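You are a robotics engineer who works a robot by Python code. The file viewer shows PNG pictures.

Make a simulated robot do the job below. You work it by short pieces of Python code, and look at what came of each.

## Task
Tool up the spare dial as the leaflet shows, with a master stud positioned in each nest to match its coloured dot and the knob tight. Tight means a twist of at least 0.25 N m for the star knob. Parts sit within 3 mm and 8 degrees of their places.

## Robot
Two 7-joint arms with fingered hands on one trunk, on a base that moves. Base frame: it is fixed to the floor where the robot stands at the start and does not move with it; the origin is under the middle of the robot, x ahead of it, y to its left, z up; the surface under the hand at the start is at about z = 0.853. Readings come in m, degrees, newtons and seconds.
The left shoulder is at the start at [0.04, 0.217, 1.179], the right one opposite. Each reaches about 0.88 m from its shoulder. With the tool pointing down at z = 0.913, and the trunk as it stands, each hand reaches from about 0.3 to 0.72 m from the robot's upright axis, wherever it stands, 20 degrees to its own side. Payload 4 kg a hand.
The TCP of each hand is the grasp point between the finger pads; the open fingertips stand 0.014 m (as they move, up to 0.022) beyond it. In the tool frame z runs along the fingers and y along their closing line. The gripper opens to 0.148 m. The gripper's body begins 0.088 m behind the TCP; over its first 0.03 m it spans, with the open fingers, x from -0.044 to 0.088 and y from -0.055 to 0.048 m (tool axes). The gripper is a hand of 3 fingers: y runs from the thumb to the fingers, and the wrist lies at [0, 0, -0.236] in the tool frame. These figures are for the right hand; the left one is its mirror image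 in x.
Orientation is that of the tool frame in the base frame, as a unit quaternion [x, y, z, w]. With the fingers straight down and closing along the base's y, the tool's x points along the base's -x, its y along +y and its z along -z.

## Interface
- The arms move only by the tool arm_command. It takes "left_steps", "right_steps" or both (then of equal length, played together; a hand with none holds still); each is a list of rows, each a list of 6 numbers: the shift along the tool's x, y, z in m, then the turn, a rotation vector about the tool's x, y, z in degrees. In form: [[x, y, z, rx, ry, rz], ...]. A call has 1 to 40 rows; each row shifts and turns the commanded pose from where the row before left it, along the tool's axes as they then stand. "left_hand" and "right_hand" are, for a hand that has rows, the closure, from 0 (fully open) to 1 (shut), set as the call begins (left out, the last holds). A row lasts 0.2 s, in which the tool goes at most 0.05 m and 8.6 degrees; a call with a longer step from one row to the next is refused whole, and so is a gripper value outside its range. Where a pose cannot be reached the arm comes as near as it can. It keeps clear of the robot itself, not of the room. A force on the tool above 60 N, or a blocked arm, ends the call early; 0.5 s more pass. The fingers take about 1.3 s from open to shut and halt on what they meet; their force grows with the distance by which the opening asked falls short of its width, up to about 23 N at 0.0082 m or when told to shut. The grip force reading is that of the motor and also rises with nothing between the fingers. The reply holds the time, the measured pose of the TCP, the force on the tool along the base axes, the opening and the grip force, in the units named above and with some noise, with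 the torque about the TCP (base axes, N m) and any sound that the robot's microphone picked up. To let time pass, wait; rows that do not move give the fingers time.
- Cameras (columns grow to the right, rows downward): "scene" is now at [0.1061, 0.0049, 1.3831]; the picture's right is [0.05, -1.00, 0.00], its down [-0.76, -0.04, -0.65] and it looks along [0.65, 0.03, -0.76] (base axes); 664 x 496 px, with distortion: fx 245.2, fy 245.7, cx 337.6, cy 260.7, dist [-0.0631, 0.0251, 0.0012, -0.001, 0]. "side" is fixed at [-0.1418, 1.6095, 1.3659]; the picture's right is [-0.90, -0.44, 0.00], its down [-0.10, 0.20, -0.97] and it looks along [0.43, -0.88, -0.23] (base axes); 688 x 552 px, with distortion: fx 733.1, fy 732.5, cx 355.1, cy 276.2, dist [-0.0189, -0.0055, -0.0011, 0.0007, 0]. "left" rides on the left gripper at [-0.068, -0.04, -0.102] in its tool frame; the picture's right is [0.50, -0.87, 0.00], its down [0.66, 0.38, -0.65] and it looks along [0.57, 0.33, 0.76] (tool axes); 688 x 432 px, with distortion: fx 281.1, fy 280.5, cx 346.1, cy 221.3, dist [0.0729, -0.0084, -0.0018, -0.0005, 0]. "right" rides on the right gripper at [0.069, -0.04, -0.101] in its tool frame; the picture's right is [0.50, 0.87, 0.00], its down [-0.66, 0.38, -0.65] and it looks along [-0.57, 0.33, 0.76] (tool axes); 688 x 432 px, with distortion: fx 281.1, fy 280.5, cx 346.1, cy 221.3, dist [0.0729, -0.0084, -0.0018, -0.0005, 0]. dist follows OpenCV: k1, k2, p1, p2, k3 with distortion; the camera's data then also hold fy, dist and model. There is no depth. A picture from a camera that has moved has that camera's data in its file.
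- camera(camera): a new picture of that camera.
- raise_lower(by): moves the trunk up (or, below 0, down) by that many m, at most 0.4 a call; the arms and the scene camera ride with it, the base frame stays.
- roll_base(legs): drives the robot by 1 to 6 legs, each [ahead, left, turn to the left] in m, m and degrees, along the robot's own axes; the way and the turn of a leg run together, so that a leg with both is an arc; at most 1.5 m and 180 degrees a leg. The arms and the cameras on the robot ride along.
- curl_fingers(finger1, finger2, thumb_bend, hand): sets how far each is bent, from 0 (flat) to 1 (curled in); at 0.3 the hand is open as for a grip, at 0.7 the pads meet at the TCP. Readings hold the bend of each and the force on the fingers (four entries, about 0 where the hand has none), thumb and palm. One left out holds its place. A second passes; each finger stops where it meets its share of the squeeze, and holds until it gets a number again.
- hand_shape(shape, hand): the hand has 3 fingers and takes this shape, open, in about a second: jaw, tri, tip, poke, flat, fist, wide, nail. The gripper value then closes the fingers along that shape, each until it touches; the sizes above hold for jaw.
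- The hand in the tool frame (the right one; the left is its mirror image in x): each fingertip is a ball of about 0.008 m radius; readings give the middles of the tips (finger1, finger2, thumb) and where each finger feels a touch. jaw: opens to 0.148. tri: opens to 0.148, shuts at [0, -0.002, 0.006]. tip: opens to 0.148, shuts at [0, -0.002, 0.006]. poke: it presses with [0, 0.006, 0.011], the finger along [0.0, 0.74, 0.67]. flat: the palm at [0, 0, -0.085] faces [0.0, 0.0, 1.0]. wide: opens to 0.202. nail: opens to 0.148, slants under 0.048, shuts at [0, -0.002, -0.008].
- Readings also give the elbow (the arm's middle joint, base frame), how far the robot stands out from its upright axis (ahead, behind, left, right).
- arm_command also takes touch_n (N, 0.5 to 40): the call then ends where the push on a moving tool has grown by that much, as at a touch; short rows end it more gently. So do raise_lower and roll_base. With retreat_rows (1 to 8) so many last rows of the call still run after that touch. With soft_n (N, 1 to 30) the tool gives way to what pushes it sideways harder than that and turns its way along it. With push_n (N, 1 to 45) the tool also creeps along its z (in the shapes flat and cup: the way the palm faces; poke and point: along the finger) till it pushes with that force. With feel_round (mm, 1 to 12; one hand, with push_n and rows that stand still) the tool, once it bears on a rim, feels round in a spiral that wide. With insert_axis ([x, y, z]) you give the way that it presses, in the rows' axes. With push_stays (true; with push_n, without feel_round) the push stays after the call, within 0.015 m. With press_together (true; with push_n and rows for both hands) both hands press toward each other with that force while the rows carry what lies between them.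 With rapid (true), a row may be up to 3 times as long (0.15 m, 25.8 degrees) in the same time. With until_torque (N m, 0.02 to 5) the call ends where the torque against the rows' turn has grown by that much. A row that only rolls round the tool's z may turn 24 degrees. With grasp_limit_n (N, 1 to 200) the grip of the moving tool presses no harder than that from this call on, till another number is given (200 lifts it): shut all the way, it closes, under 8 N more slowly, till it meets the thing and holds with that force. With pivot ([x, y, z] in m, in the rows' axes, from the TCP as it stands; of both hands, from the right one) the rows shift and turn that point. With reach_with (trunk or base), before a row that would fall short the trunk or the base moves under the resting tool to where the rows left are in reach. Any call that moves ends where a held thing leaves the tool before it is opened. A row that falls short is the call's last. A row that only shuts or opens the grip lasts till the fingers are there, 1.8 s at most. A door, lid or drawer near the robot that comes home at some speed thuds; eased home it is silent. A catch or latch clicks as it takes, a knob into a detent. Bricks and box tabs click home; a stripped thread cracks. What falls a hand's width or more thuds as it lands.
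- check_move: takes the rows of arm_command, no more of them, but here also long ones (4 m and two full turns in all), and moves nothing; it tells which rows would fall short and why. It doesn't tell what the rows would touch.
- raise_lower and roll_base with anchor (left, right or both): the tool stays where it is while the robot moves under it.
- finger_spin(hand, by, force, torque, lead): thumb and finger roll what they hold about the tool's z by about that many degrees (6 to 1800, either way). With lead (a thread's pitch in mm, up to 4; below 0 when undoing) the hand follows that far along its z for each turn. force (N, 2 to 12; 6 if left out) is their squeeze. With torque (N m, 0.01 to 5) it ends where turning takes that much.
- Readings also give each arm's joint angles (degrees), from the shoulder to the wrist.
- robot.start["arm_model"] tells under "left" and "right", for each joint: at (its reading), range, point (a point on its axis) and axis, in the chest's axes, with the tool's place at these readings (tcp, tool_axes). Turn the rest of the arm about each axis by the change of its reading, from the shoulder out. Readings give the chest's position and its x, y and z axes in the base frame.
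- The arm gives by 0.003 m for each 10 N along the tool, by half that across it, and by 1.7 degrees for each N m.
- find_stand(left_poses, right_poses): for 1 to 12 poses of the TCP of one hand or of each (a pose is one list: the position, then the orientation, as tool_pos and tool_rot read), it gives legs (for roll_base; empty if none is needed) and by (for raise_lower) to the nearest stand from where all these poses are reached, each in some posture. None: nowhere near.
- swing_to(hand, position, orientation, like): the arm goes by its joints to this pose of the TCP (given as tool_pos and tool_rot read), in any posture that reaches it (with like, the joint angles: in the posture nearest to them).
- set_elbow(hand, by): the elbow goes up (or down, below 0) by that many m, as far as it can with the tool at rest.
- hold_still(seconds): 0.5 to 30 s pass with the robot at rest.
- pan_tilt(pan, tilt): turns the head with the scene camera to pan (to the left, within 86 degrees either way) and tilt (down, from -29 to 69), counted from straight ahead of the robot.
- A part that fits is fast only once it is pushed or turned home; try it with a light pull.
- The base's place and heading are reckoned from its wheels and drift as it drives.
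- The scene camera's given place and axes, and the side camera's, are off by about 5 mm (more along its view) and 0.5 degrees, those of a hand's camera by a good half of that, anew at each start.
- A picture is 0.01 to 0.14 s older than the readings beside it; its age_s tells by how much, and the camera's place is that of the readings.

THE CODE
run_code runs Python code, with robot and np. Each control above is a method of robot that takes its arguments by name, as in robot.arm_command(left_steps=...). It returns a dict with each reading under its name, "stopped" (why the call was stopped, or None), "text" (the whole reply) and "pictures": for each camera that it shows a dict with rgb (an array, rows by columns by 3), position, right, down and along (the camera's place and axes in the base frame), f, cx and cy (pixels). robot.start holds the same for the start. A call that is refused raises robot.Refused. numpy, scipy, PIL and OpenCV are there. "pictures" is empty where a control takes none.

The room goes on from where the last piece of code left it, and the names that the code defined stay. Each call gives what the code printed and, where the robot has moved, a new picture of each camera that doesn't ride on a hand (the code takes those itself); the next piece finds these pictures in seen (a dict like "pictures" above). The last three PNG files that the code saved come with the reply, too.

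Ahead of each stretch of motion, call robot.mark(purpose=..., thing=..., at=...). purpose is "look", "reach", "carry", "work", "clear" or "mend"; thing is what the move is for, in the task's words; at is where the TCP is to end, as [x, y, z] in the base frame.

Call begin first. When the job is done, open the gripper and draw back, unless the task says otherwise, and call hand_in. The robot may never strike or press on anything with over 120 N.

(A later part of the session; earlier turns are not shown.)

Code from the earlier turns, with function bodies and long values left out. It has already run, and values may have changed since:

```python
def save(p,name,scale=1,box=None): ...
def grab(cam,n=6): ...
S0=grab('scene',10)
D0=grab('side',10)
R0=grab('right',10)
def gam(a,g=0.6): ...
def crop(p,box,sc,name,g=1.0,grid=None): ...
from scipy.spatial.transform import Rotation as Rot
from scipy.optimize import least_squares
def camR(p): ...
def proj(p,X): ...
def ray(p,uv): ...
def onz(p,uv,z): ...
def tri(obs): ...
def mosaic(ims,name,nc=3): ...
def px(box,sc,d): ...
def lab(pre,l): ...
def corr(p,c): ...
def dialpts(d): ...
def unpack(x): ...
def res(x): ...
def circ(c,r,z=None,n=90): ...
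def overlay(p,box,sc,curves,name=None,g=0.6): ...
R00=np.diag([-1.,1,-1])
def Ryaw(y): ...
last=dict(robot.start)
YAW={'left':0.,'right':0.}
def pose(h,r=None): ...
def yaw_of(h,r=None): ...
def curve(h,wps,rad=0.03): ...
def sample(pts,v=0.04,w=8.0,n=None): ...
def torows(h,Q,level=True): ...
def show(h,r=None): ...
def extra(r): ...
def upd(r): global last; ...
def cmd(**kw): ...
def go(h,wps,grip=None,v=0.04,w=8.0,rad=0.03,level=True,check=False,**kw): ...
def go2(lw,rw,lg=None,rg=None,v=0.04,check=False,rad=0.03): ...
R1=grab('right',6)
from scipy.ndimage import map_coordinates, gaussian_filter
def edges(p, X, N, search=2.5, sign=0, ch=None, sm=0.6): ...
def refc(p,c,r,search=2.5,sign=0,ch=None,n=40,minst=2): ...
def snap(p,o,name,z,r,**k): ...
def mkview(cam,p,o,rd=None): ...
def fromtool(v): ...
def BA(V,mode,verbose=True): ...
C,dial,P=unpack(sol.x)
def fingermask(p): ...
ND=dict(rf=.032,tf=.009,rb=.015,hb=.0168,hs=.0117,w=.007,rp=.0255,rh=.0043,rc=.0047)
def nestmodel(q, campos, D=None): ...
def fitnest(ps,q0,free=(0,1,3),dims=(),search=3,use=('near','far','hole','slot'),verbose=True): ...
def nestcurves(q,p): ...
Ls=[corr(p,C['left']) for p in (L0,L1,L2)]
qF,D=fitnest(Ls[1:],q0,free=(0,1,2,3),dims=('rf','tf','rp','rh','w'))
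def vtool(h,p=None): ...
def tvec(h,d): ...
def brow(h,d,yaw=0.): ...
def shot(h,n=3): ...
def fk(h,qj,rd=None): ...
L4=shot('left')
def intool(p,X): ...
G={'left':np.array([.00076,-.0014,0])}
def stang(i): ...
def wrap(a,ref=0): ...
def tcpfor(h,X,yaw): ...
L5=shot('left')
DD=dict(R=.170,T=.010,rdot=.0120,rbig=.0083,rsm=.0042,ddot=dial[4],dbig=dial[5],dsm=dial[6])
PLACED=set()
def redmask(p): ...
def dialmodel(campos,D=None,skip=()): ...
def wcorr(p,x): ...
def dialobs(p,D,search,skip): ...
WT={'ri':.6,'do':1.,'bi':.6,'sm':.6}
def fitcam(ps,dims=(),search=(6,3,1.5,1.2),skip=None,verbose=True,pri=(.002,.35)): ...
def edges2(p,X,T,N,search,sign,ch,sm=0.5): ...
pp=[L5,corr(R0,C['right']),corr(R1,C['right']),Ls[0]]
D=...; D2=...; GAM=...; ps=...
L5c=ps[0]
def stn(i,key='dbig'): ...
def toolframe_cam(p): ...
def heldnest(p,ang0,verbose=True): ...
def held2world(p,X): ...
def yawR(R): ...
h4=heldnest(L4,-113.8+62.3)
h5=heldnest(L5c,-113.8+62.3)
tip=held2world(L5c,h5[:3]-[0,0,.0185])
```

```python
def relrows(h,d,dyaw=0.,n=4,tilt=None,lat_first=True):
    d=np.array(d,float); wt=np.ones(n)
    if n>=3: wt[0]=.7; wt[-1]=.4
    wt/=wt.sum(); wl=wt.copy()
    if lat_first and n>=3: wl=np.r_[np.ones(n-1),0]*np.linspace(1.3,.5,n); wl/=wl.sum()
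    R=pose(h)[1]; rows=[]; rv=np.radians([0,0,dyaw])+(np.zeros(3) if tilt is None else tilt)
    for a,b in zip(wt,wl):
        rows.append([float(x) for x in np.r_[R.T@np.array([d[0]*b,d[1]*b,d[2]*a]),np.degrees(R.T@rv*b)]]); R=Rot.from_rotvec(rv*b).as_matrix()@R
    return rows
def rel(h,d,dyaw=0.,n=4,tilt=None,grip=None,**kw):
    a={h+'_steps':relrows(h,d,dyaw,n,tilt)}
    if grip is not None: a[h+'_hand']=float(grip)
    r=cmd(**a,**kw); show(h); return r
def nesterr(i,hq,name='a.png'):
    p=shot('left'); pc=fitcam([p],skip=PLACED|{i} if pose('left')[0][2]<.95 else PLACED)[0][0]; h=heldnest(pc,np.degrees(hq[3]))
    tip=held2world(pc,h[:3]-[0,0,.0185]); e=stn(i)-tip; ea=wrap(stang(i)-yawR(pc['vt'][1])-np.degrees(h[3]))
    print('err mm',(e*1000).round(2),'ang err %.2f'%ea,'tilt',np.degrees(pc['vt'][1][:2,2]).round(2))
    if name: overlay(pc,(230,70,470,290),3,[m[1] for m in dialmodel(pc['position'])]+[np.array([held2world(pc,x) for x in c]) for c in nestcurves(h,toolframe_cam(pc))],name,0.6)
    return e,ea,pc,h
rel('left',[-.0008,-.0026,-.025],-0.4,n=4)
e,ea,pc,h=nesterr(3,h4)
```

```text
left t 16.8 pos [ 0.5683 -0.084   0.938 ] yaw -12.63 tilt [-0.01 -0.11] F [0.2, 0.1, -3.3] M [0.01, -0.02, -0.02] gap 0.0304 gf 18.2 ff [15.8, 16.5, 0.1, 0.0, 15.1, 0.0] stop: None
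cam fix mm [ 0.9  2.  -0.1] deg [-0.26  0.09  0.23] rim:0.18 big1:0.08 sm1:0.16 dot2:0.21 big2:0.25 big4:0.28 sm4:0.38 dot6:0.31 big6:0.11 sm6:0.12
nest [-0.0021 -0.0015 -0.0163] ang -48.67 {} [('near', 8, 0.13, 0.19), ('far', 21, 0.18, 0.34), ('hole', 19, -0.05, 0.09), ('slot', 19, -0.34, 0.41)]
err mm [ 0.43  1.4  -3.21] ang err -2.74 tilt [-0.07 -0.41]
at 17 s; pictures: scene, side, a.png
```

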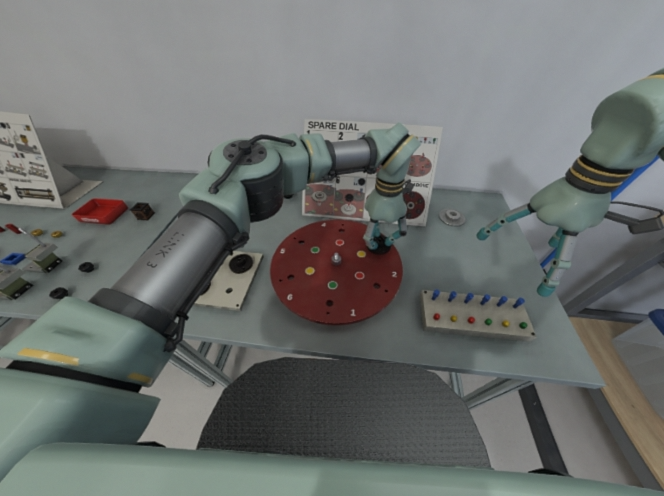

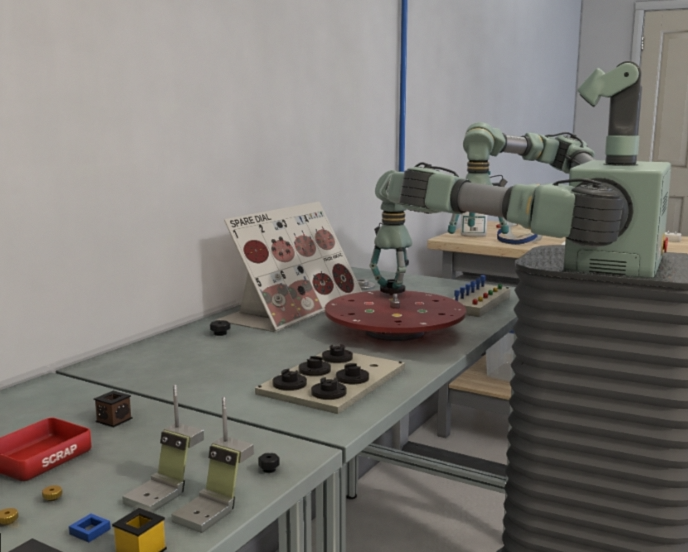

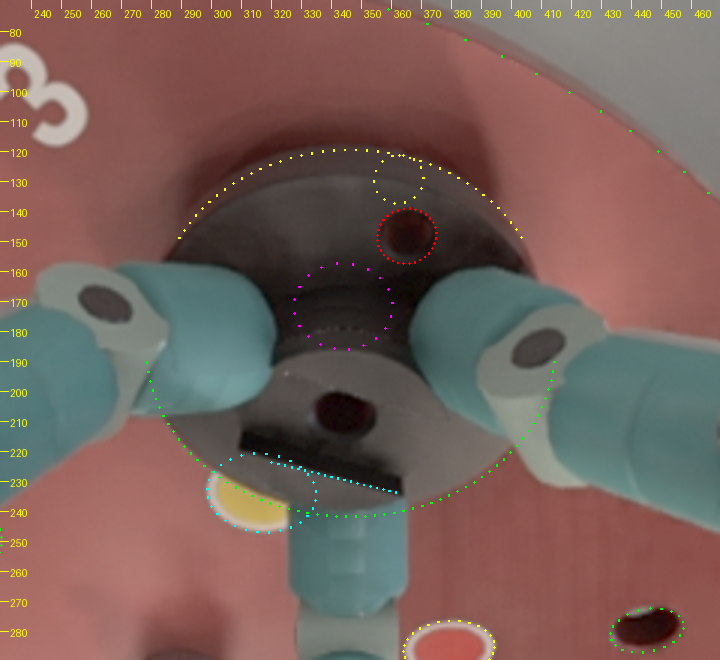

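```python
BG={'ch':[1,0,0]}
_nm=nestmodel
def nestmodel(q,campos,D=None):
    out=_nm(q,campos,D)
    return [(m[:5]+(BG['ch'],)) if m[0] in('near','far') else m for m in out]
_e2=edges2
def edges2(p,X,T,N,search,sign,ch,sm=0.5):
    if ch=='redness':
        cache=p.setdefault('cache',{}); key=('g',(9,9,9),GAM)
        if key not in cache:
            from scipy.ndimage import spline_filter
            a=gaussian_filter((p['rgb']/255.)**2.2,(.6,.6,0)); cache[key]=spline_filter(np.clip((a[...,0]-.5*(a[...,1]+a[...,2])),0,1),3)
        return _e2(p,X,T,N,search,sign,(9,9,9),sm)
    return _e2(p,X,T,N,search,sign,ch,sm)
BG['ch']='redness'
for p in (L5c,pc):
    h=heldnest(p,-51.3); tip=held2world(p,h[:3]-[0,0,.0185]); print((stn(3)-tip)*1000,wrap(stang(3)-yawR(p['vt'][1])-np.degrees(h[3])))
overlay(pc,(270,100,420,250),5,[np.array([held2world(pc,x) for x in c]) for c in nestcurves(h,toolframe_cam(pc))],'a.png',0.5)
```

```text
nest [-0.0006 -0.0014 -0.0157] ang -51.47 {} [('near', 40, -0.04, 0.13), ('far', 29, 0.69, 0.69), ('hole', 13, 0.1, 0.11), ('slot', 20, -0.18, 0.18)]
[ -0.757   -2.6396 -28.9145] -0.25451010469714674
nest [-0.002  -0.0014 -0.0163] ang -48.88 {} [('near', 8, -0.04, 0.13), ('far', 21, 0.46, 0.46), ('hole', 19, -0.05, 0.08), ('slot', 19, -0.42, 0.42)]
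[ 0.3791  1.3541 -3.1282] -2.5307678402571128
at 17 s; pictures: a.png
```

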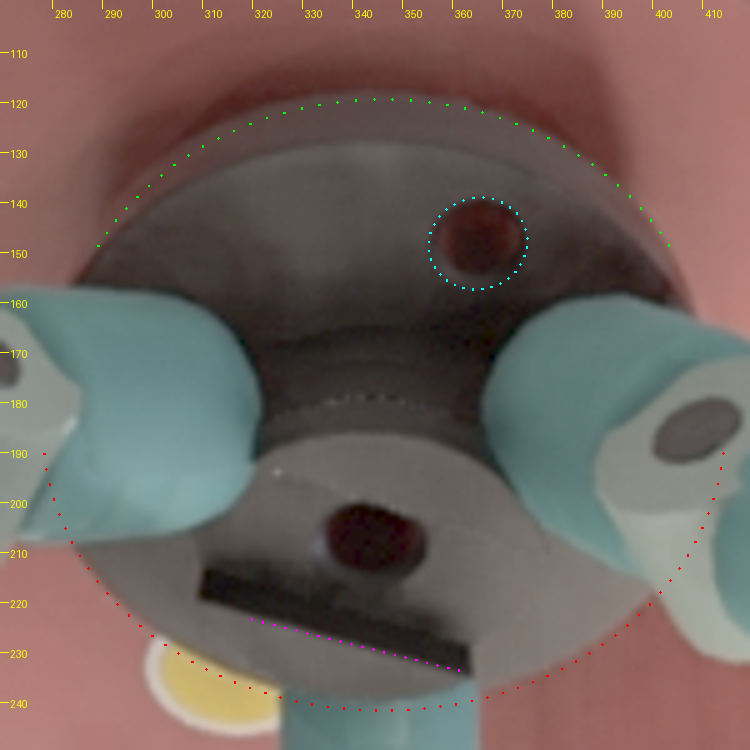

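```python
BG['ch']=[1,0,0]
def track(p,h0): return fitnest([toolframe_cam(p)],h0,free=(0,1),use=('hole',),search=2.5)[0]
def nesterr(i,hq,name='a.png',p=None):
    p=p or shot('left'); pc=fitcam([p],skip=PLACED|{i} if pose('left')[0][2]<.955 else PLACED)[0][0]; h=track(pc,hq)
    if np.linalg.norm((h-hq)[:2])>.0012: print('track far',h-hq)
    tip=held2world(pc,h[:3]-[0,0,.0185]); e=stn(i)-tip; ea=wrap(stang(i)-yawR(pc['vt'][1])-np.degrees(h[3]))
    print('err mm',(e*1000).round(2),'ang err %.2f'%ea,'tilt',np.degrees(pc['vt'][1][:2,2]).round(2),'fix',((pc['vt'][0]-p['rd'][0])*1000).round(1))
    if name: overlay(pc,(250,80,450,270),3,[m[1] for m in dialmodel(pc['position'])]+[np.array([held2world(pc,x) for x in c]) for c in nestcurves(h,toolframe_cam(pc))],name,0.6)
    return e,ea,pc,h
e,ea,pc,h=nesterr(3,h4,None,L5)
e,ea,pc,h=nesterr(3,h4)
```

```text
cam fix mm [0.3 2.3 0.5] deg [-0.42  0.06  0.16] rim:0.18 big1:0.18 sm1:0.27 dot2:0.20 big2:0.31 big4:0.20 sm4:0.31 dot6:0.26 big6:0.14 sm6:0.21
nest [-0.0008 -0.0014 -0.0159] ang -51.28 {} [('hole', 13, 0.08, 0.18)]
err mm [ -0.58  -2.62 -28.78] ang err -0.43 tilt [0.05 0.01] fix [-0.2  1.4  0.7]
cam fix mm [ 0.9  2.  -0.1] deg [-0.27  0.09  0.22] rim:0.17 big1:0.17 sm1:0.16 dot2:0.26 big2:0.31 big4:0.31 sm4:0.44 dot6:0.31 big6:0.11 sm6:0.17
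nest [-0.001  -0.0008 -0.0159] ang -51.28 {} [('hole', 20, 0.01, 0.07)]
err mm [-0.75  1.   -3.64] ang err -0.12 tilt [-0.07 -0.42] fix [-0.5  1.3  1. ]
at 17 s; pictures: a.png
```

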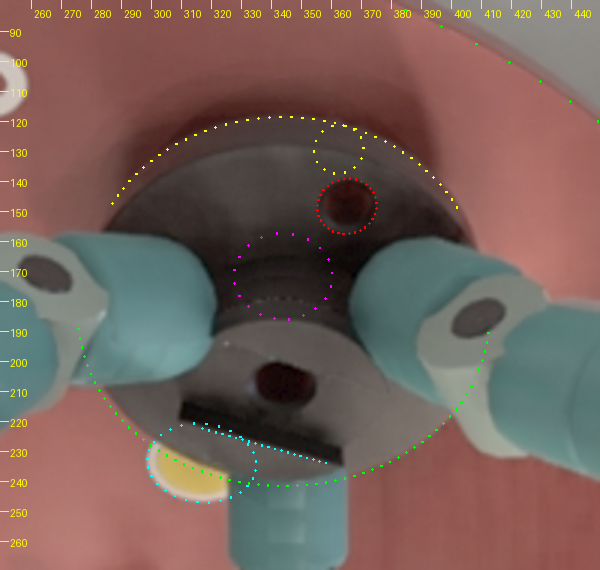

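```python
def insert(h,e,ea,depth,step=.002,touch=7,tilt=None,first=.0012,**kw):
    rows=relrows(h,[e[0],e[1],-2*first],ea,2,tilt); n=int(np.ceil((depth-2*first)/step))
    R=pose(h)[1]; 
    if tilt is not None: R=Rot.from_rotvec(tilt).as_matrix()@R
    rows+=[[float(x) for x in np.r_[R.T@[0,0,-(depth-2*first)/n],0,0,0]]]*n
    z0=pose(h)[0][2]; r=cmd(**{h+'_steps':rows},touch_n=touch,**kw); show(h); print('down mm %.1f of %.1f'%((z0-pose(h)[0][2])*1000,depth*1000)); return r
def untilt(pc): z=pc['vt'][1][:,2]; return np.cross(z,[0,0,-1.])
insert('left',e,ea,-e[2]+.0088+.002,tilt=untilt(pc)*.6)
e,ea,pc,h=nesterr(3,h4)
```

```text
left t 19.0 pos [ 0.5667 -0.0836  0.9254] yaw -12.63 tilt [-0.18  0.48] F [1.4, -0.7, 3.4] M [0.11, -0.01, 0.02] gap 0.0305 gf 17.8 ff [16.3, 16.3, 0.1, 0.0, 15.8, 0.1] stop: None
down mm 12.6 of 14.4
cam fix mm [1.3 1.7 0.3] deg [-0.32  0.02  0.21] rim:0.21 big1:0.18 sm1:0.18 dot2:0.34 big2:0.34 dot3:0.18 big4:0.44 sm4:0.20 dot6:0.21 big6:0.16 sm6:0.11
nest [-0.0009 -0.0007 -0.0159] ang -51.28 {} [('hole', 20, -0.04, 0.07)]
err mm [-0.75 -0.42  8.34] ang err -0.13 tilt [-0.03  0.18] fix [0.9 1.9 1.7]
at 19 s; pictures: scene, side, a.png
```

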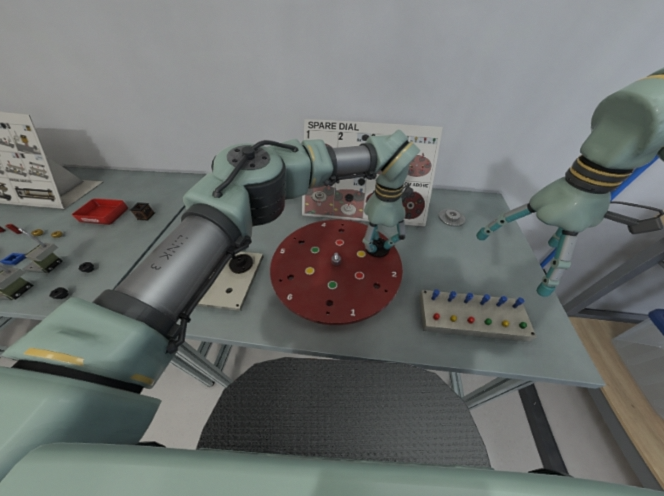

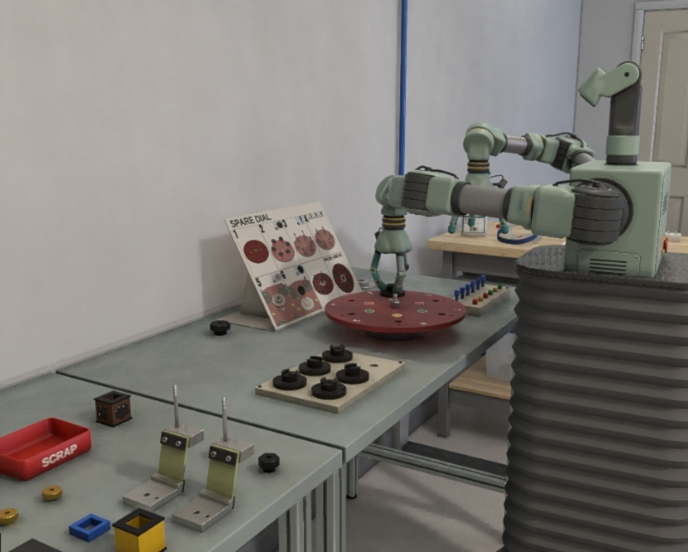

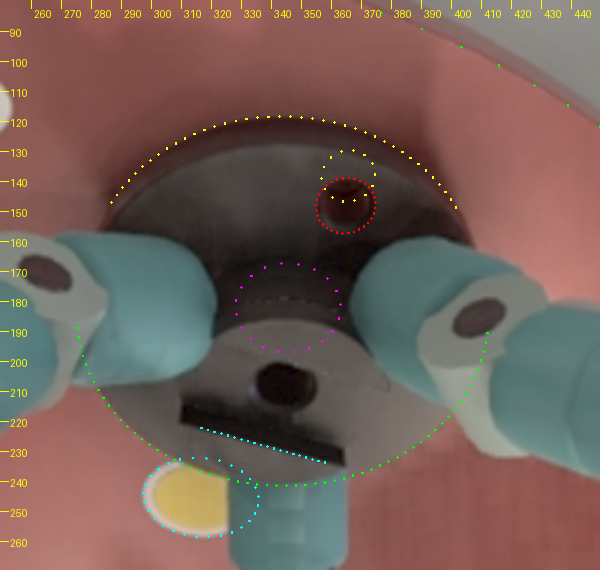

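```python
PLACED.add(3)
NE={}
for n in 'ABCDE':
    v=P['p'+n]-P['c'+n]; NE[n]=fitnest([Ls[0],Ls[1]],[*P['c'+n][:2],.864,np.arctan2(v[1],v[0])],free=(0,1,3),search=2.5,verbose=False)[0]
    print(n,NE[n][:3],np.degrees(NE[n][3]),np.degrees(np.arctan2(v[1],v[0])))
    NE[n][3]=np.arctan2(v[1],v[0])
def leave_to(h,wps,grip,rise=.0015,hold=1,**kw):
    Q=sample(curve(h,wps,kw.pop('rad',.04)),kw.pop('v',.04)); 
    pre=[Q[0]+[0,0,rise*(k+1)/hold,0] for k in range(hold)]
    Q[1,2]=max(Q[1,2],pre[-1][2]+.002); Q=np.array([Q[0]]+pre+list(Q[1:])); rows=torows(h,Q)
    print(len(rows),robot.check_move(**{h+'_steps':rows})['text'].split('\n')[0])
    YAW[h]=Q[-1,3]; r=cmd(**{h+'_steps':rows,h+'_hand':grip},**kw); show(h); return r
def tonest(n,yw,zup=.985):
    p=pose('left')[0]; y0=yaw_of('left'); t=tcpfor('left',NE[n],yw)
    robot.mark(purpose='reach',thing='next nest',at=[float(t[0]),float(t[1]),.879])
    leave_to('left',[[p[0],p[1],zup,y0],[t[0],t[1],zup,yw],[t[0],t[1],.925,yw]],.70,hold=2)
def seenest(n,name='a.png',**k):
    p=shot('left'); q,_=fitnest([p],NE[n],free=(0,1),use=('near','far'),search=8,verbose=False); q,_=fitnest([p],q,free=(0,1,2,3),search=2,**k)
    t,R=p['vt']; e=q[:3]+[0,0,.0159]-(t+R@G['left']); print('err mm',(e*1000).round(2),'tilt',np.degrees(R[:2,2]).round(2))
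    if name:
        u=proj(p,q[:3])[0]; overlay(p,(u[0]-75,u[1]-70,u[0]+75,u[1]+75),4,nestcurves(q,p),name,0.5)
    return e,q,p
tonest('D',-12.6)
e,q,p=seenest('D')
```

```text
A [0.5409 0.4731 0.864 ] -179.65121990607088 -178.93151523860777
B [0.5353 0.3857 0.864 ] 95.64761170493846 95.94707766831561
C [0.5287 0.2979 0.864 ] -143.96870215434305 -143.6953006850414
D [0.4534 0.4797 0.864 ] -165.35738220548745 -164.27911584047482
E [0.4475 0.3913 0.864 ] 140.26903314820999 139.69013273860304
21 every row is in reach
left t 26.1 pos [0.455  0.4824 0.9215] yaw -12.63 tilt [ 0.22 -0.14] F [-0.6, 0.1, 0.2] M [0.03, 0.07, 0.0] gap 0.0448 gf 0.1 ff [0.1, 0.0, 0.0, 0.0, 0.1, 0.0] stop: None
nest [0.4545 0.4782 0.8651] ang -163.94 {} [('near', 38, -0.03, 0.12), ('far', 36, 0.14, 0.19), ('hole', 21, 0.1, 0.1), ('slot', 20, -0.45, 0.45)]
err mm [  0.84  -2.46 -42.56] tilt [ 0.24 -0.09]
at 26 s; pictures: scene, side, a.png
```

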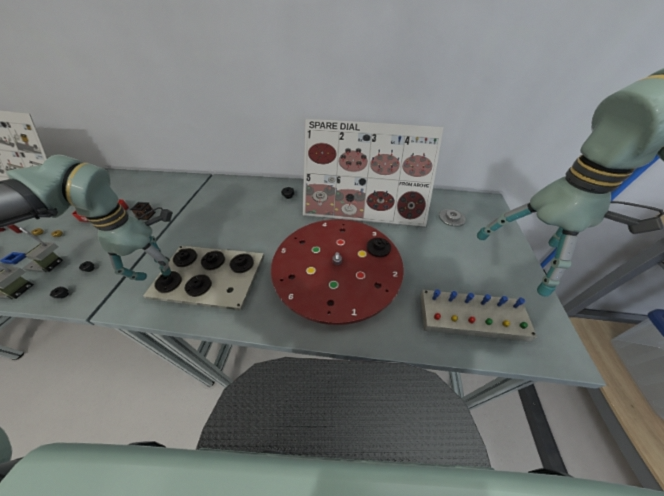

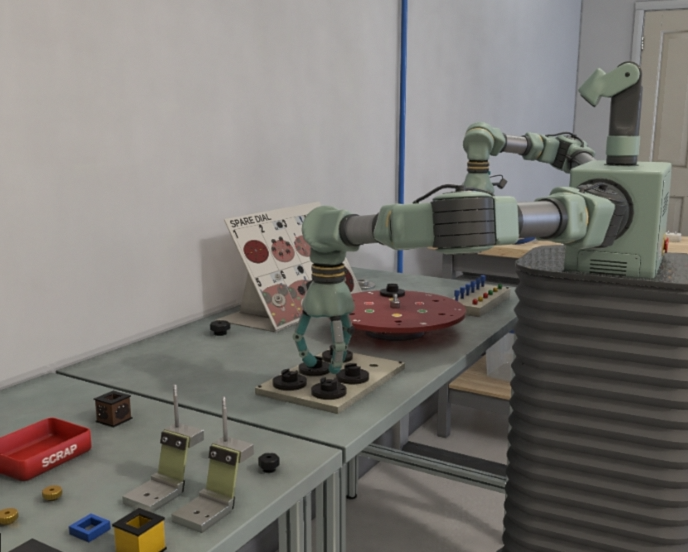

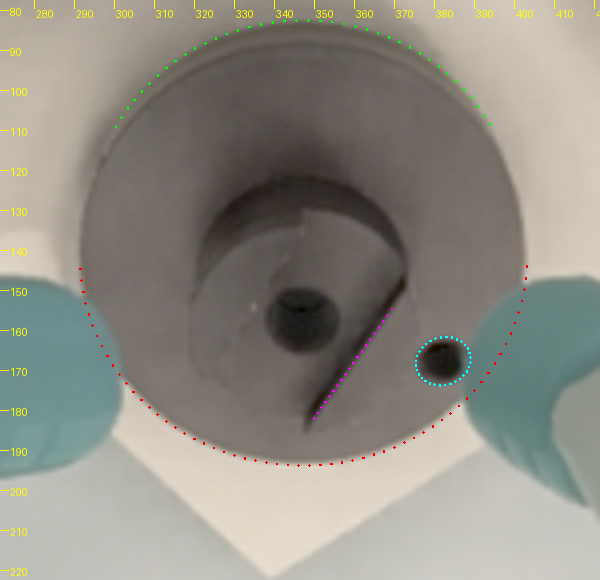

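```python
def picknest(n,e,q,p):
    NE[n]=q
    rel('left',e+[0,0,.0003],n=4,tilt=untilt(p)*.6)
    e,q2,p=seenest(n,None)
    if np.linalg.norm(e[:2])>.0018 or e[2]<-.0012:
        rel('left',e*[.8,.8,.9],n=2); e,q2,p=seenest(n,None)
    a0=np.degrees(q2[3])-yawR(p['vt'][1])
    cmd(left_steps=[[0]*6]*2,left_hand=0.87,grasp_limit_n=18); show('left')
    if not .027<last['left_finger_gap']<.033: raise Exception('grip')
    robot.mark(purpose='carry',thing='nest to the dial',at=[float(x) for x in dial[:3]+[0,0,.03]])
    rel('left',[0,0,.02],n=3)
    p=shot('left'); h=heldnest(p,a0); print('angle before grip %.2f'%a0)
    return h,p
hD,p=picknest('D',e,q,p)
overlay(toolframe_cam(p),(270,100,420,255),4,nestcurves(hD,toolframe_cam(p)),'a.png',0.5)
```

```text
left t 27.4 pos [0.4556 0.4808 0.8799] yaw -12.63 tilt [ 0.1  -0.13] F [0.0, -0.1, 1.7] M [0.08, 0.05, 0.03] gap 0.045 gf 0.1 ff [0.1, 2.0, 0.0, 0.0, 0.0, 0.0] stop: None
nest [0.4544 0.4784 0.8644] ang -164.18 {} [('near', 36, -0.04, 0.04), ('far', 41, 0.08, 0.08), ('hole', 27, 0.19, 0.19), ('slot', 19, -0.55, 0.55)]
err mm [ 0.49 -0.33 -0.29] tilt [ 0.13 -0.03]
left t 28.7 pos [0.4557 0.4785 0.8788] yaw -12.63 tilt [ 0.09 -0.24] F [-0.5, -1.7, 0.9] M [-0.07, -0.03, 0.01] gap 0.0273 gf 18.0 ff [16.5, 18.0, 0.0, 0.0, 19.6, 0.0] stop: None
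left t 29.8 pos [0.4545 0.4825 0.8984] yaw -12.63 tilt [ 0.1  -0.13] F [-0.3, 0.3, -3.2] M [-0.03, 0.02, -0.01] gap 0.0273 gf 18.3 ff [15.8, 17.6, 0.0, 0.0, 17.8, 0.0] stop: None
nest [-0.0008 -0.0006 -0.0157] ang -150.86 {} [('near', 29, 0.08, 0.08), ('far', 30, 0.08, 0.08), ('hole', 14, 0.12, 0.12), ('slot', 16, -0.18, 0.18)]
angle before grip -151.40
at 30 s; pictures: scene, side, a.png
```

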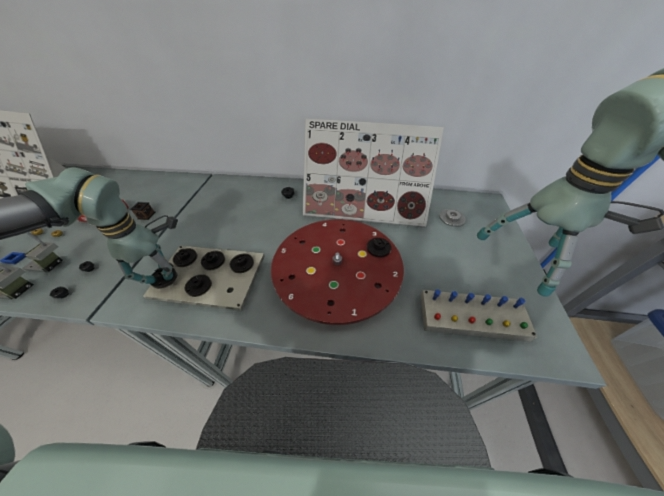

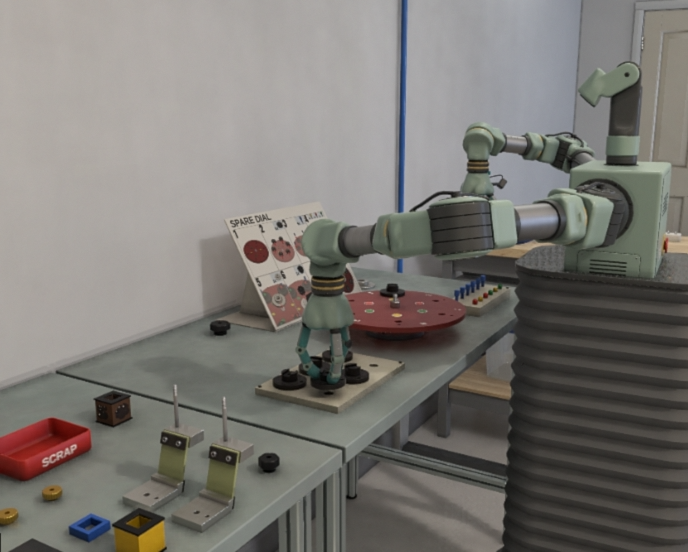

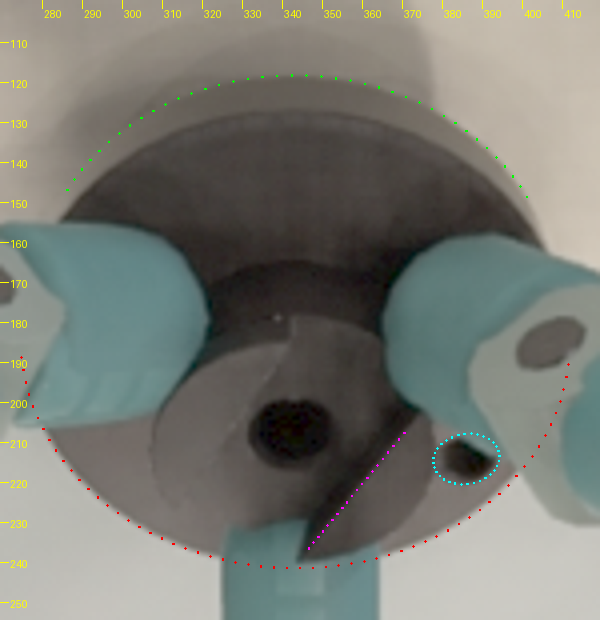

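```python
FIX={'left':np.array([-.0003,.0013,.001])}
def tostation(i,h,ref,zup=.995,gap=.007):
    yw=wrap(stang(i)-np.degrees(h[3]),ref); Rz=Ryaw(yw)@R00; t=stn(i)-Rz@(h[:3]-[0,0,.0185])+[0,0,gap]-FIX['left']
    p=pose('left')[0]; y0=yaw_of('left'); wps=[[p[0],p[1],zup,y0+(yw-y0)*.08],[t[0],t[1],zup,yw-(yw-y0)*.04],[*t,yw]]
    rows=torows('left',sample(curve('left',wps,.045))); txt=robot.check_move(left_steps=rows)['text'].split('\n')[0]; print(len(rows),txt,yw)
    if 'every row' not in txt: raise Exception(txt)
    robot.mark(purpose='carry',thing='nest to station %d'%i,at=[float(t[0]),float(t[1]),.926])
    go('left',wps,rad=.045); print(last['left_joint angles'])
tostation(4,hD,100,gap=.009)
e,ea,pc,h=nesterr(4,hD)
save(pc,'b.png',1)
```

```text
23 every row is in reach 147.02888056608833
left t 35.6 pos [0.632  0.0145 0.9416] yaw 146.76 tilt [-0.15  0.29] F [-1.0, -0.4, -3.2] M [0.01, 0.02, 0.01] gap 0.0272 gf 18.0 ff [16.9, 17.4, 0.0, 0.0, 16.4, 0.1] stop: None
[89.5, -0.1, -88.6, 43.6, -127.4, 110.5, 64.7]
cam fix mm [-1.6  0.6 -1.8] deg [-0.3   0.04 -0.89] rim:0.12 dot3:0.21 dot4:0.22
nest [-0.0007 -0.0008 -0.0157] ang -150.86 {} [('hole', 12, 0.13, 0.28)]
err mm [ 2.69  5.39 -6.96] ang err 1.11 tilt [-0.28  0.11] fix [-2.  -1.6  0.7]
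at 36 s; pictures: scene, side, a.png, b.png
```

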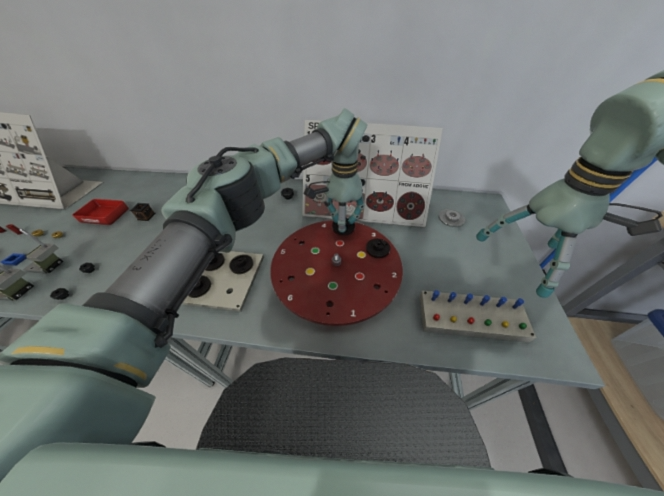

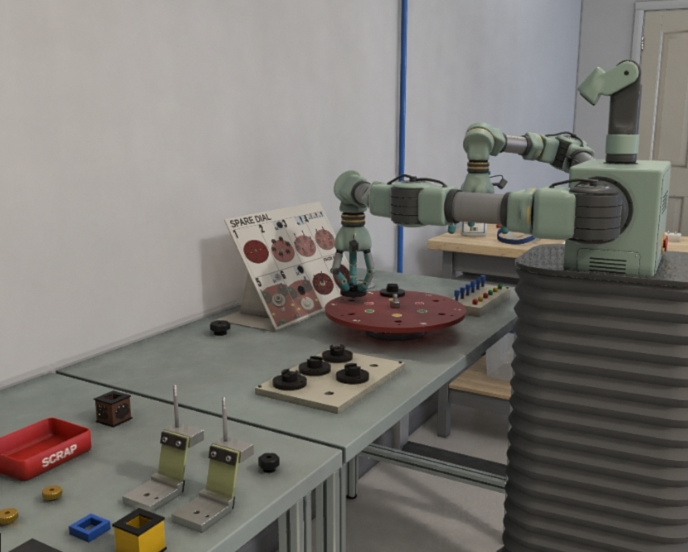

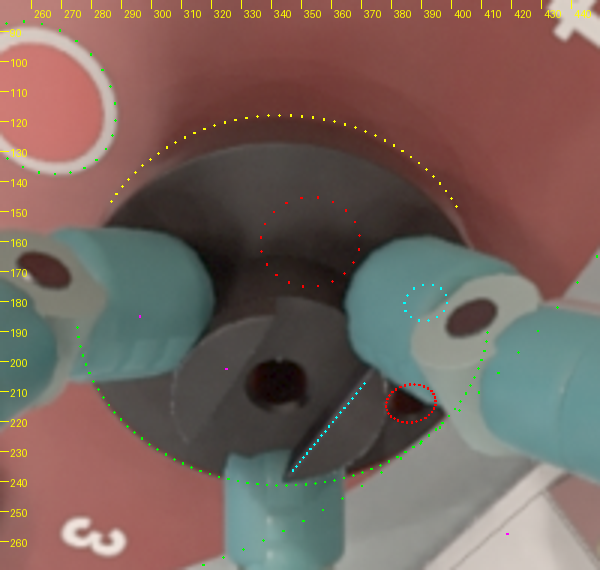

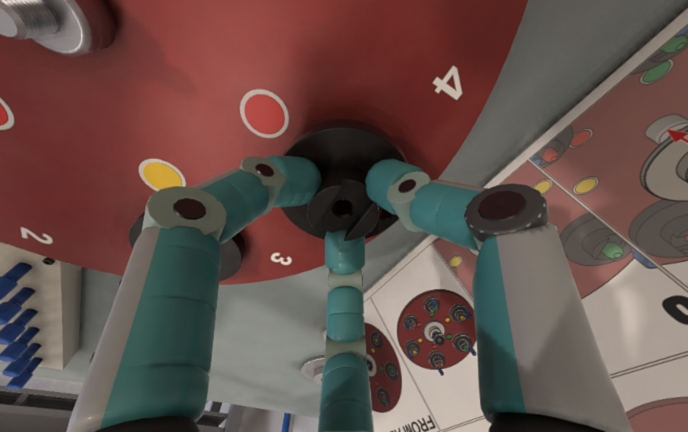

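```python
R2=shot('right'); fitcam([R2],skip={3,4}); fitcam([corr(R1,C['right'])],skip={3,4})
D2_=corr(grab('side',6),C['side']); Dc=corr(D0,C['side'])
for i in (1,2,5,6):
    a=refc(Dc,stn(i,'ddot'),.012,sign=-1,ch=[0,0,1],search=1.5); b=refc(D2_,stn(i,'ddot'),.012,sign=-1,ch=[0,0,1],search=1.5); print(i,b[0]-a[0])
overlay(pc,(0,0,560,310),2,[m[1] for m in dialmodel(pc['position'])]+[circ(dial,.0125),circ(dial,.0125,.915),circ(stn(3),.0326,.911)],'a.png',0.7)
mosaic([overlay(x,(320,230,520,370),3,[m[1] for m in dialmodel(x['position'])],None,.6) for x in (corr(R1,C['right']),R2)],'b.png',2)
```

```text
cam fix mm [ 0.1  0.3 -0.7] deg [0.05 0.09 0.  ] rim:0.32 dot1:0.19 dot2:0.18 big2:0.32 sm2:0.31 dot3:0.07 dot4:0.31 dot5:0.19 big5:0.39 sm5:0.31 dot6:0.19 big6:0.30
cam fix mm [ 0.4  1.  -1.5] deg [0.04 0.03 0.  ] rim:0.28 dot1:0.19 dot2:0.22 big2:0.34 sm2:0.07 dot3:0.09 dot4:0.36 dot5:0.30 big5:0.32 sm5:0.45 dot6:0.12 big6:0.30
1 [-0.0366 -0.0176]
2 [0.001  0.0652]
5 [-0.1431  0.0489]
6 [ 0.0021 -0.0234]
cell 600 420
at 36 s; pictures: a.png, b.png
```

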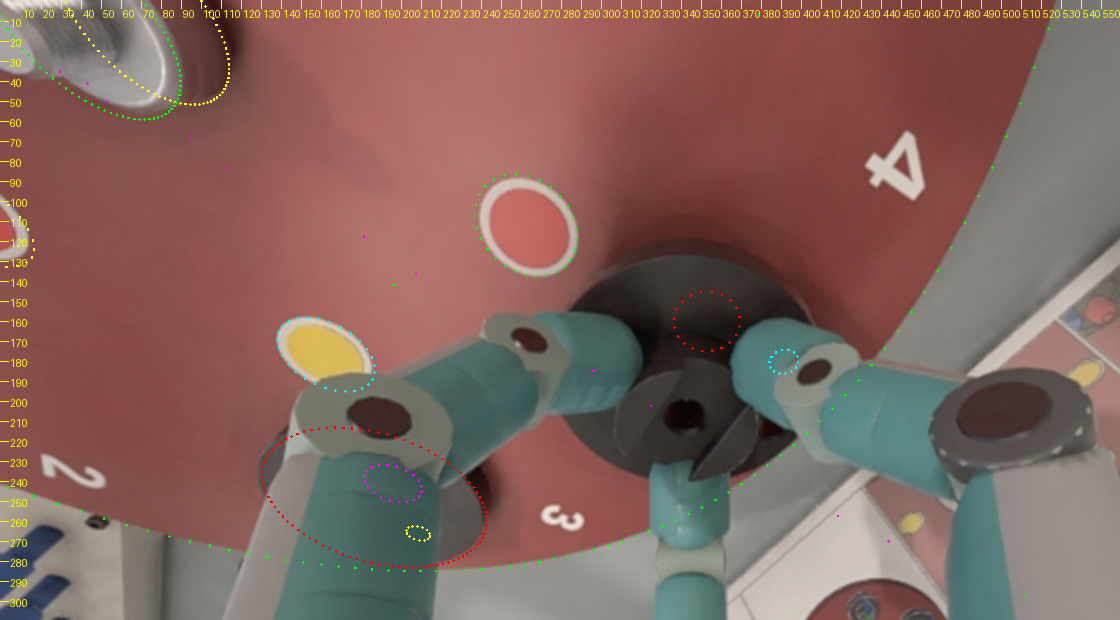

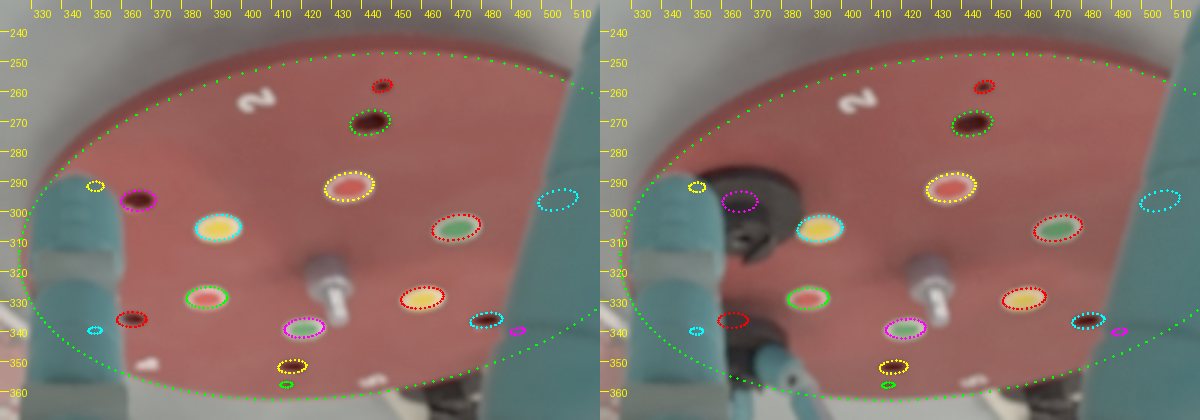

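```python
def rectify(p,c,half,res=.00025):
    g=np.arange(-half,half+1e-9,res); X,Y=np.meshgrid(g,g); W=np.stack([c[0]+X,c[1]+Y,0*X+c[2]],-1).reshape(-1,3)
    if ((W-p['position'])@p['along']).min()<.03: return None
    uv=proj(p,W); H,Wd=p['rgb'].shape[:2]
    if uv[:,0].min()<0 or uv[:,1].min()<0 or uv[:,0].max()>Wd-1 or uv[:,1].max()>H-1: return None
    a=(p['rgb']/255.)**2.2
    return np.stack([map_coordinates(a[...,k],[uv[:,1],uv[:,0]],order=1).reshape(X.shape) for k in range(3)],-1),X,Y
def glyph(p,c,half=.0135):
    c=np.array(c,float)
    for it in range(3):
        r=rectify(p,c,half)
        if r is None: return None
        a,X,Y=r; rr=np.hypot(X,Y); ring=(rr>half*.88)&(rr<half); red=a[...,0]>1.8*a[...,1]
        w=(a[...,1]+a[...,2])/2; bg=np.median(w[ring]); w=np.clip(w-bg*1.25,0,None)*(rr<half)
        if w.sum()<=0: return None
        c[:2]+=[(w*X).sum()/w.sum(),(w*Y).sum()/w.sum()]
    if red[ring].mean()<.93 or w.max()<bg*1.5: return None
    return c
g0={i+1:onz(corr(S0,C['scene']),px((265,215),9,{0:u})[0],dial[2])[0] for i,u in enumerate([(802,880),(1173,535),(987,172),(536,89),(168,322),(234,737)])}
pv,_=fitcam(pp,skip=set(),verbose=False)
gl={i:[] for i in g0}
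for nm,p,w in zip(('L5','R0','R1','L0','now'),pv+[pc],(2,1,.3,1,0)):
    for i in g0:
        c=glyph(p,g0[i])
        if c is not None:
            v=c-dial[:3]; print(nm,i,c[:2],'r %.4f a %.2f'%(np.hypot(*v[:2]),wrap(np.degrees(np.arctan2(v[1],v[0]))-stang(i))))
            if w: gl[i].append((c,w))
```

```text
L5 1 [ 0.3676 -0.0187] r 0.1514 a 21.29
L5 3 [ 0.6234 -0.0741] r 0.1502 a 21.66
L5 4 [0.6549 0.0723] r 0.1499 a 21.55
L5 6 [0.4005 0.1285] r 0.1510 a 21.48
R0 1 [ 0.3688 -0.0184] r 0.1503 a 21.32
R0 2 [ 0.4804 -0.1194] r 0.1496 a 21.59
R0 3 [ 0.6229 -0.0742] r 0.1498 a 21.51
R0 4 [0.6546 0.0718] r 0.1495 a 21.40
R0 5 [0.5442 0.1734] r 0.1501 a 21.50
R1 2 [ 0.4805 -0.1185] r 0.1487 a 21.55
R1 4 [0.6545 0.0725] r 0.1496 a 21.66
R1 5 [0.5439 0.1738] r 0.1505 a 21.65
L0 6 [0.4006 0.1277] r 0.1504 a 21.69
now 2 [ 0.4775 -0.1192] r 0.1499 a 20.50
now 3 [ 0.6218 -0.0755] r 0.1500 a 20.84
now 4 [0.6556 0.0705] r 0.1500 a 20.81
at 36 s; pictures: none, as the robot has not moved
```

```python
DD.update(gr=.150,ga=np.radians(21.5),zdot=0.,Rn=.1695)
def glyphpos(i,D): a=dial[3]+(i-1)*np.pi/3+D['ga']; return dial[:3]+[D['gr']*np.cos(a),D['gr']*np.sin(a),D['zdot']]
def dialmodel(campos,D=None,skip=()):
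    D=D or DD; c=dial[:3]; Z=np.array([0,0,1.]); out=[]
    def arc(cc,r,n):
        a=np.linspace(0,2*np.pi,n,endpoint=False); N=np.c_[np.cos(a),np.sin(a),0*a]; return cc+r*N,np.cross(Z,N),N
    X,T,N=arc(c,D['R'],180); X=X.copy(); side=np.sum((campos-c-.17*N)*N,1)>0; X[side]=c+D['Rn']*N[side]
    out.append(('rim',X,T,N,-1,[1,-1,0]))
    for i in range(1,7):
        a=dial[3]+(i-1)*np.pi/3; u=np.array([np.cos(a),np.sin(a),0])
        out.append(('dot%d'%i,*arc(c+D['ddot']*u+D['zdot']*Z,D['rdot'],28),-1,[0,.3,.7]))
        if i not in skip:
            out.append(('big%d'%i,*arc(c+D['dbig']*u,D['rbig'],20),1,[1,0,0])); out.append(('sm%d'%i,*arc(c+D['dsm']*u,D['rsm'],14),1,[1,0,0]))
    return out
WT={'ri':.35,'do':.8,'bi':.5,'sm':.5}
def fitcam(ps,dims=(),search=(6,3,1.5,1.2),skip=None,verbose=True,pri=(.002,.3)):
    skip=PLACED if skip is None else skip; x=np.r_[np.zeros(6*len(ps)),[DD[d] for d in dims]]; m=6*len(ps)
    sk=skip if isinstance(skip,list) else [skip]*len(ps)
    for p in ps: redmask(p); p.setdefault('mask',fingermask(p)); p.setdefault('cache',{})
    for it,sr in enumerate(search):
        D=dict(DD); D.update(zip(dims,x[m:])); cur=[wcorr(p,x[6*i:6*i+6]) for i,p in enumerate(ps)]; obs=[dialobs(q,D,sr,s_) for q,s_ in zip(cur,sk)]
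        gob=[]
        for q in cur:
            g={j:glyph(q,glyphpos(j,D)) for j in range(1,7)}; gob.append({j:proj(q,c)[0] for j,c in g.items() if c is not None and np.linalg.norm(c-glyphpos(j,D))<.007})
        def f(x,parts=False):
            D=dict(DD); D.update(zip(dims,x[m:])); r=[]
            for i,p in enumerate(ps):
                q=wcorr(p,x[6*i:6*i+6]); M=dialmodel(p['position'],D,sk[i])
                r+=[np.sum((proj(q,M[k][1][ok])-e[ok])*n[ok],1)*(1 if parts else WT[nm[:2]]) for k,e,n,ok,nm in obs[i]]
                r+=[np.tile(proj(q,glyphpos(j,D))[0]-u,1 if parts else 5)*(1 if parts else .7) for j,u in gob[i].items()]
                if not parts: r+=[x[6*i:6*i+3]/pri[0]*.3,x[6*i+3:6*i+6]/np.radians(pri[1])*.3]
            return r if parts else np.concatenate(r)
        s=least_squares(f,x,loss='cauchy',f_scale=[2,1,.5,.4][min(it,3)],x_scale=1e-3); x=s.x
    if verbose:
        rr=iter(f(x,True))
        for i in range(len(ps)): print('cam fix mm',(x[6*i:6*i+3]*1000).round(1),'deg',np.degrees(x[6*i+3:6*i+6]).round(2),' '.join('%s:%.2f'%(nm,np.median(np.abs(next(rr)))) for nm in [o[4] for o in obs[i]]+['g%d'%j for j in gob[i]]))
        if dims: print({k:float(v) for k,v in zip(dims,x[m:].round(5))})
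    return [wcorr(p,x[6*i:6*i+6]) for i,p in enumerate(ps)],dict(zip(dims,x[m:]))
L6=shot('left')
ps,D=fitcam(pp+[L6],dims=('R','Rn','rdot','rbig','rsm','ddot','dsm','gr','ga','zdot'),skip=[{3},set(),set(),set(),{3,4}])
```

```text
cam fix mm [-0.3  2.2  1.3] deg [-0.48 -0.07  0.05] rim:0.27 big1:0.14 sm1:0.18 dot2:0.08 big2:0.67 big4:0.39 sm4:0.44 dot6:0.15 big6:0.16 sm6:0.12 g1:0.44 g3:0.15 g4:0.09 g6:0.09
cam fix mm [-0.5 -0.6 -0.2] deg [ 0.05 -0.07  0.05] rim:0.19 dot1:0.09 big1:0.21 sm1:0.13 dot2:0.12 big2:0.28 sm2:0.26 dot3:0.05 big3:0.20 sm3:0.35 dot4:0.29 big4:0.14 sm4:0.21 dot5:0.29 big5:0.20 sm5:0.17 dot6:0.10 big6:0.25 sm6:0.22 g1:0.33 g2:0.26 g3:0.03 g4:0.15 g5:0.05
cam fix mm [-0.3  0.6 -0.4] deg [-0.02 -0.06 -0.02] rim:0.41 dot1:0.35 dot2:0.36 big2:0.33 sm2:0.21 dot3:0.17 big3:0.29 dot4:0.43 big4:0.21 dot5:0.42 big5:0.16 sm5:0.26 dot6:0.17 big6:0.21 g2:0.28 g4:0.11 g5:0.07
cam fix mm [-0.2  1.  -0.2] deg [-0.07 -0.02  0.07] rim:0.13 big1:0.43 sm1:0.22 big6:0.41 sm6:0.37 g6:0.15
cam fix mm [-3.4  0.1  0.6] deg [ 0.32 -0.02  0.15] rim:0.20 dot3:0.34 dot4:0.53 g2:0.27 g3:0.03 g4:0.20
{'R': 0.17037, 'Rn': 0.16981, 'rdot': 0.01163, 'rbig': 0.00882, 'rsm': 0.00395, 'ddot': 0.07192, 'dsm': 0.14724, 'gr': 0.15005, 'ga': 0.37562, 'zdot': 0.00053}
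at 36 s; pictures: none, as the robot has not moved
```

```python
DD.update(D); DD['rdot']=.0115
def untilt(pc=None,h='left'): z=pose(h)[1][:,2]; return np.cross(z,[0,0,-1.])
FIXLOG=[(L5,ps[0]),(L6,ps[4])]
e,ea,pc,h=nesterr(4,hD,None,L6)
rel('left',[e[0],e[1],e[2]+.003],ea,n=3,tilt=untilt()*.5)
e,ea,pc,h=nesterr(4,hD)
```

```text
cam fix mm [-3.2  0.   0.6] deg [0.33 0.02 0.14] rim:0.20 dot3:0.19 dot4:0.32 g2:0.17 g3:0.06 g4:0.12
nest [-0.0005 -0.0007 -0.0157] ang -150.86 {} [('hole', 11, 0.08, 0.17)]
err mm [ 3.23  3.94 -8.54] ang err 0.08 tilt [-0.27  0.74] fix [-2.2 -0.6  2.2]
left t 36.7 pos [0.6358 0.0183 0.9355] yaw 146.76 tilt [-0.15  0.29] F [-0.5, -0.3, -3.7] M [-0.01, 0.02, -0.01] gap 0.0272 gf 17.8 ff [16.8, 17.4, 0.1, 0.0, 16.4, 0.1] stop: None
cam fix mm [-2.9 -0.   0.5] deg [ 0.35 -0.07  0.03] rim:0.20 dot3:0.13 dot4:0.20 g3:0.04 g4:0.09
nest [-0.0005 -0.0007 -0.0157] ang -150.86 {} [('hole', 11, 0.16, 0.2)]
err mm [-1.07  0.33 -2.96] ang err 0.17 tilt [-0.38  0.71] fix [-1.7 -0.7  2.8]
at 37 s; pictures: scene, side, a.png
```

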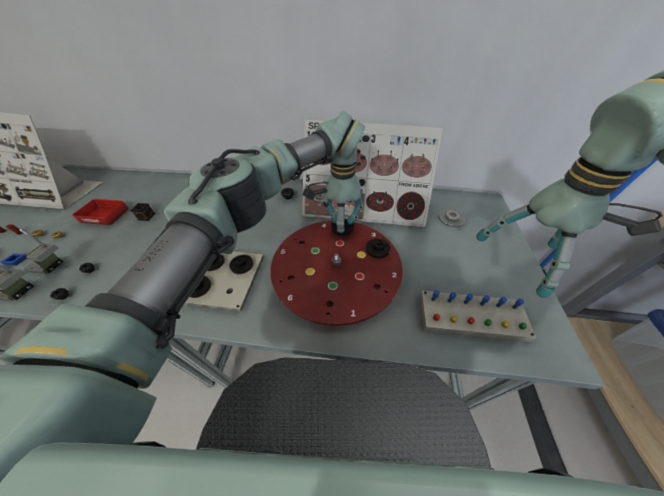

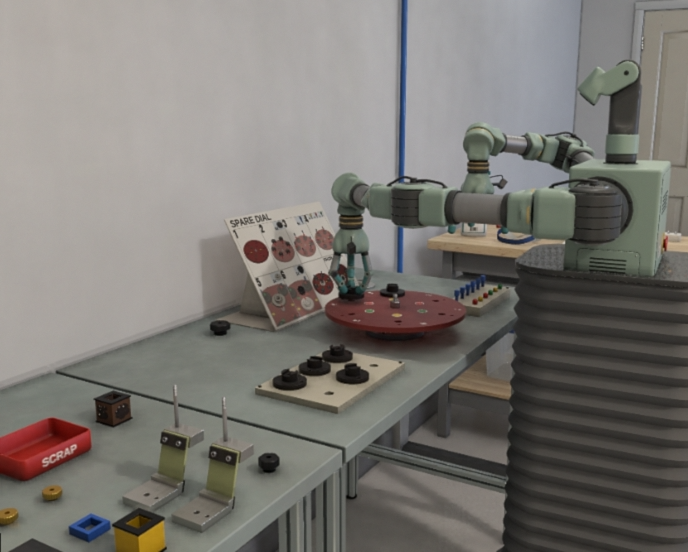

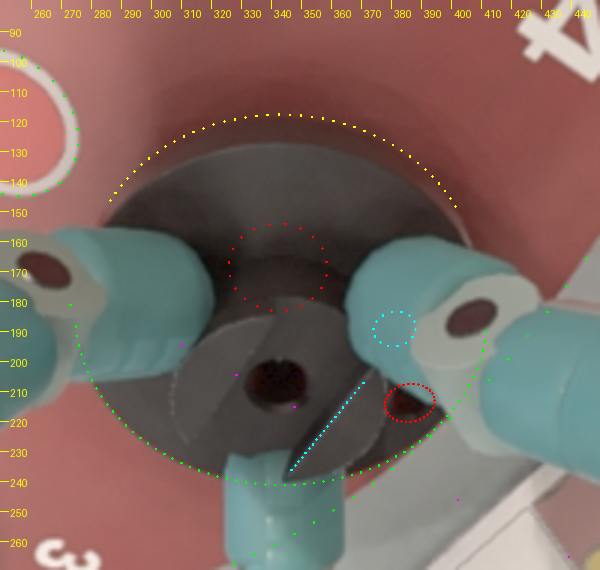

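```python
insert('left',e,ea,-e[2]+.0085+.0018)
e,ea,pc,h=nesterr(4,hD,None)
```

```text
left t 39.2 pos [0.6363 0.0197 0.9266] yaw 147.23 tilt [-0.22  0.06] F [-0.9, 1.8, -2.0] M [0.06, -0.03, 0.0] gap 0.027 gf 18.0 ff [17.4, 16.8, 0.0, 0.0, 18.3, 0.1] stop: stopped in row 8 (left hand): the force on the tool changed by as much as was asked; the commanded pose now lies on the row's line, as far along as the tool got
down mm 8.9 of 13.3
cam fix mm [-3.4 -0.2  1. ] deg [0.39 0.1  0.1 ] rim:0.20 dot3:0.08 dot4:0.21 g3:0.11 g4:0.09
nest [-0.0005 -0.0006 -0.0157] ang -150.86 {} [('hole', 13, 0.06, 0.27)]
err mm [-0.38 -0.64  7.32] ang err -0.31 tilt [-0.36  0.42] fix [-2.9 -1.   1.4]
at 39 s; pictures: scene, side
```

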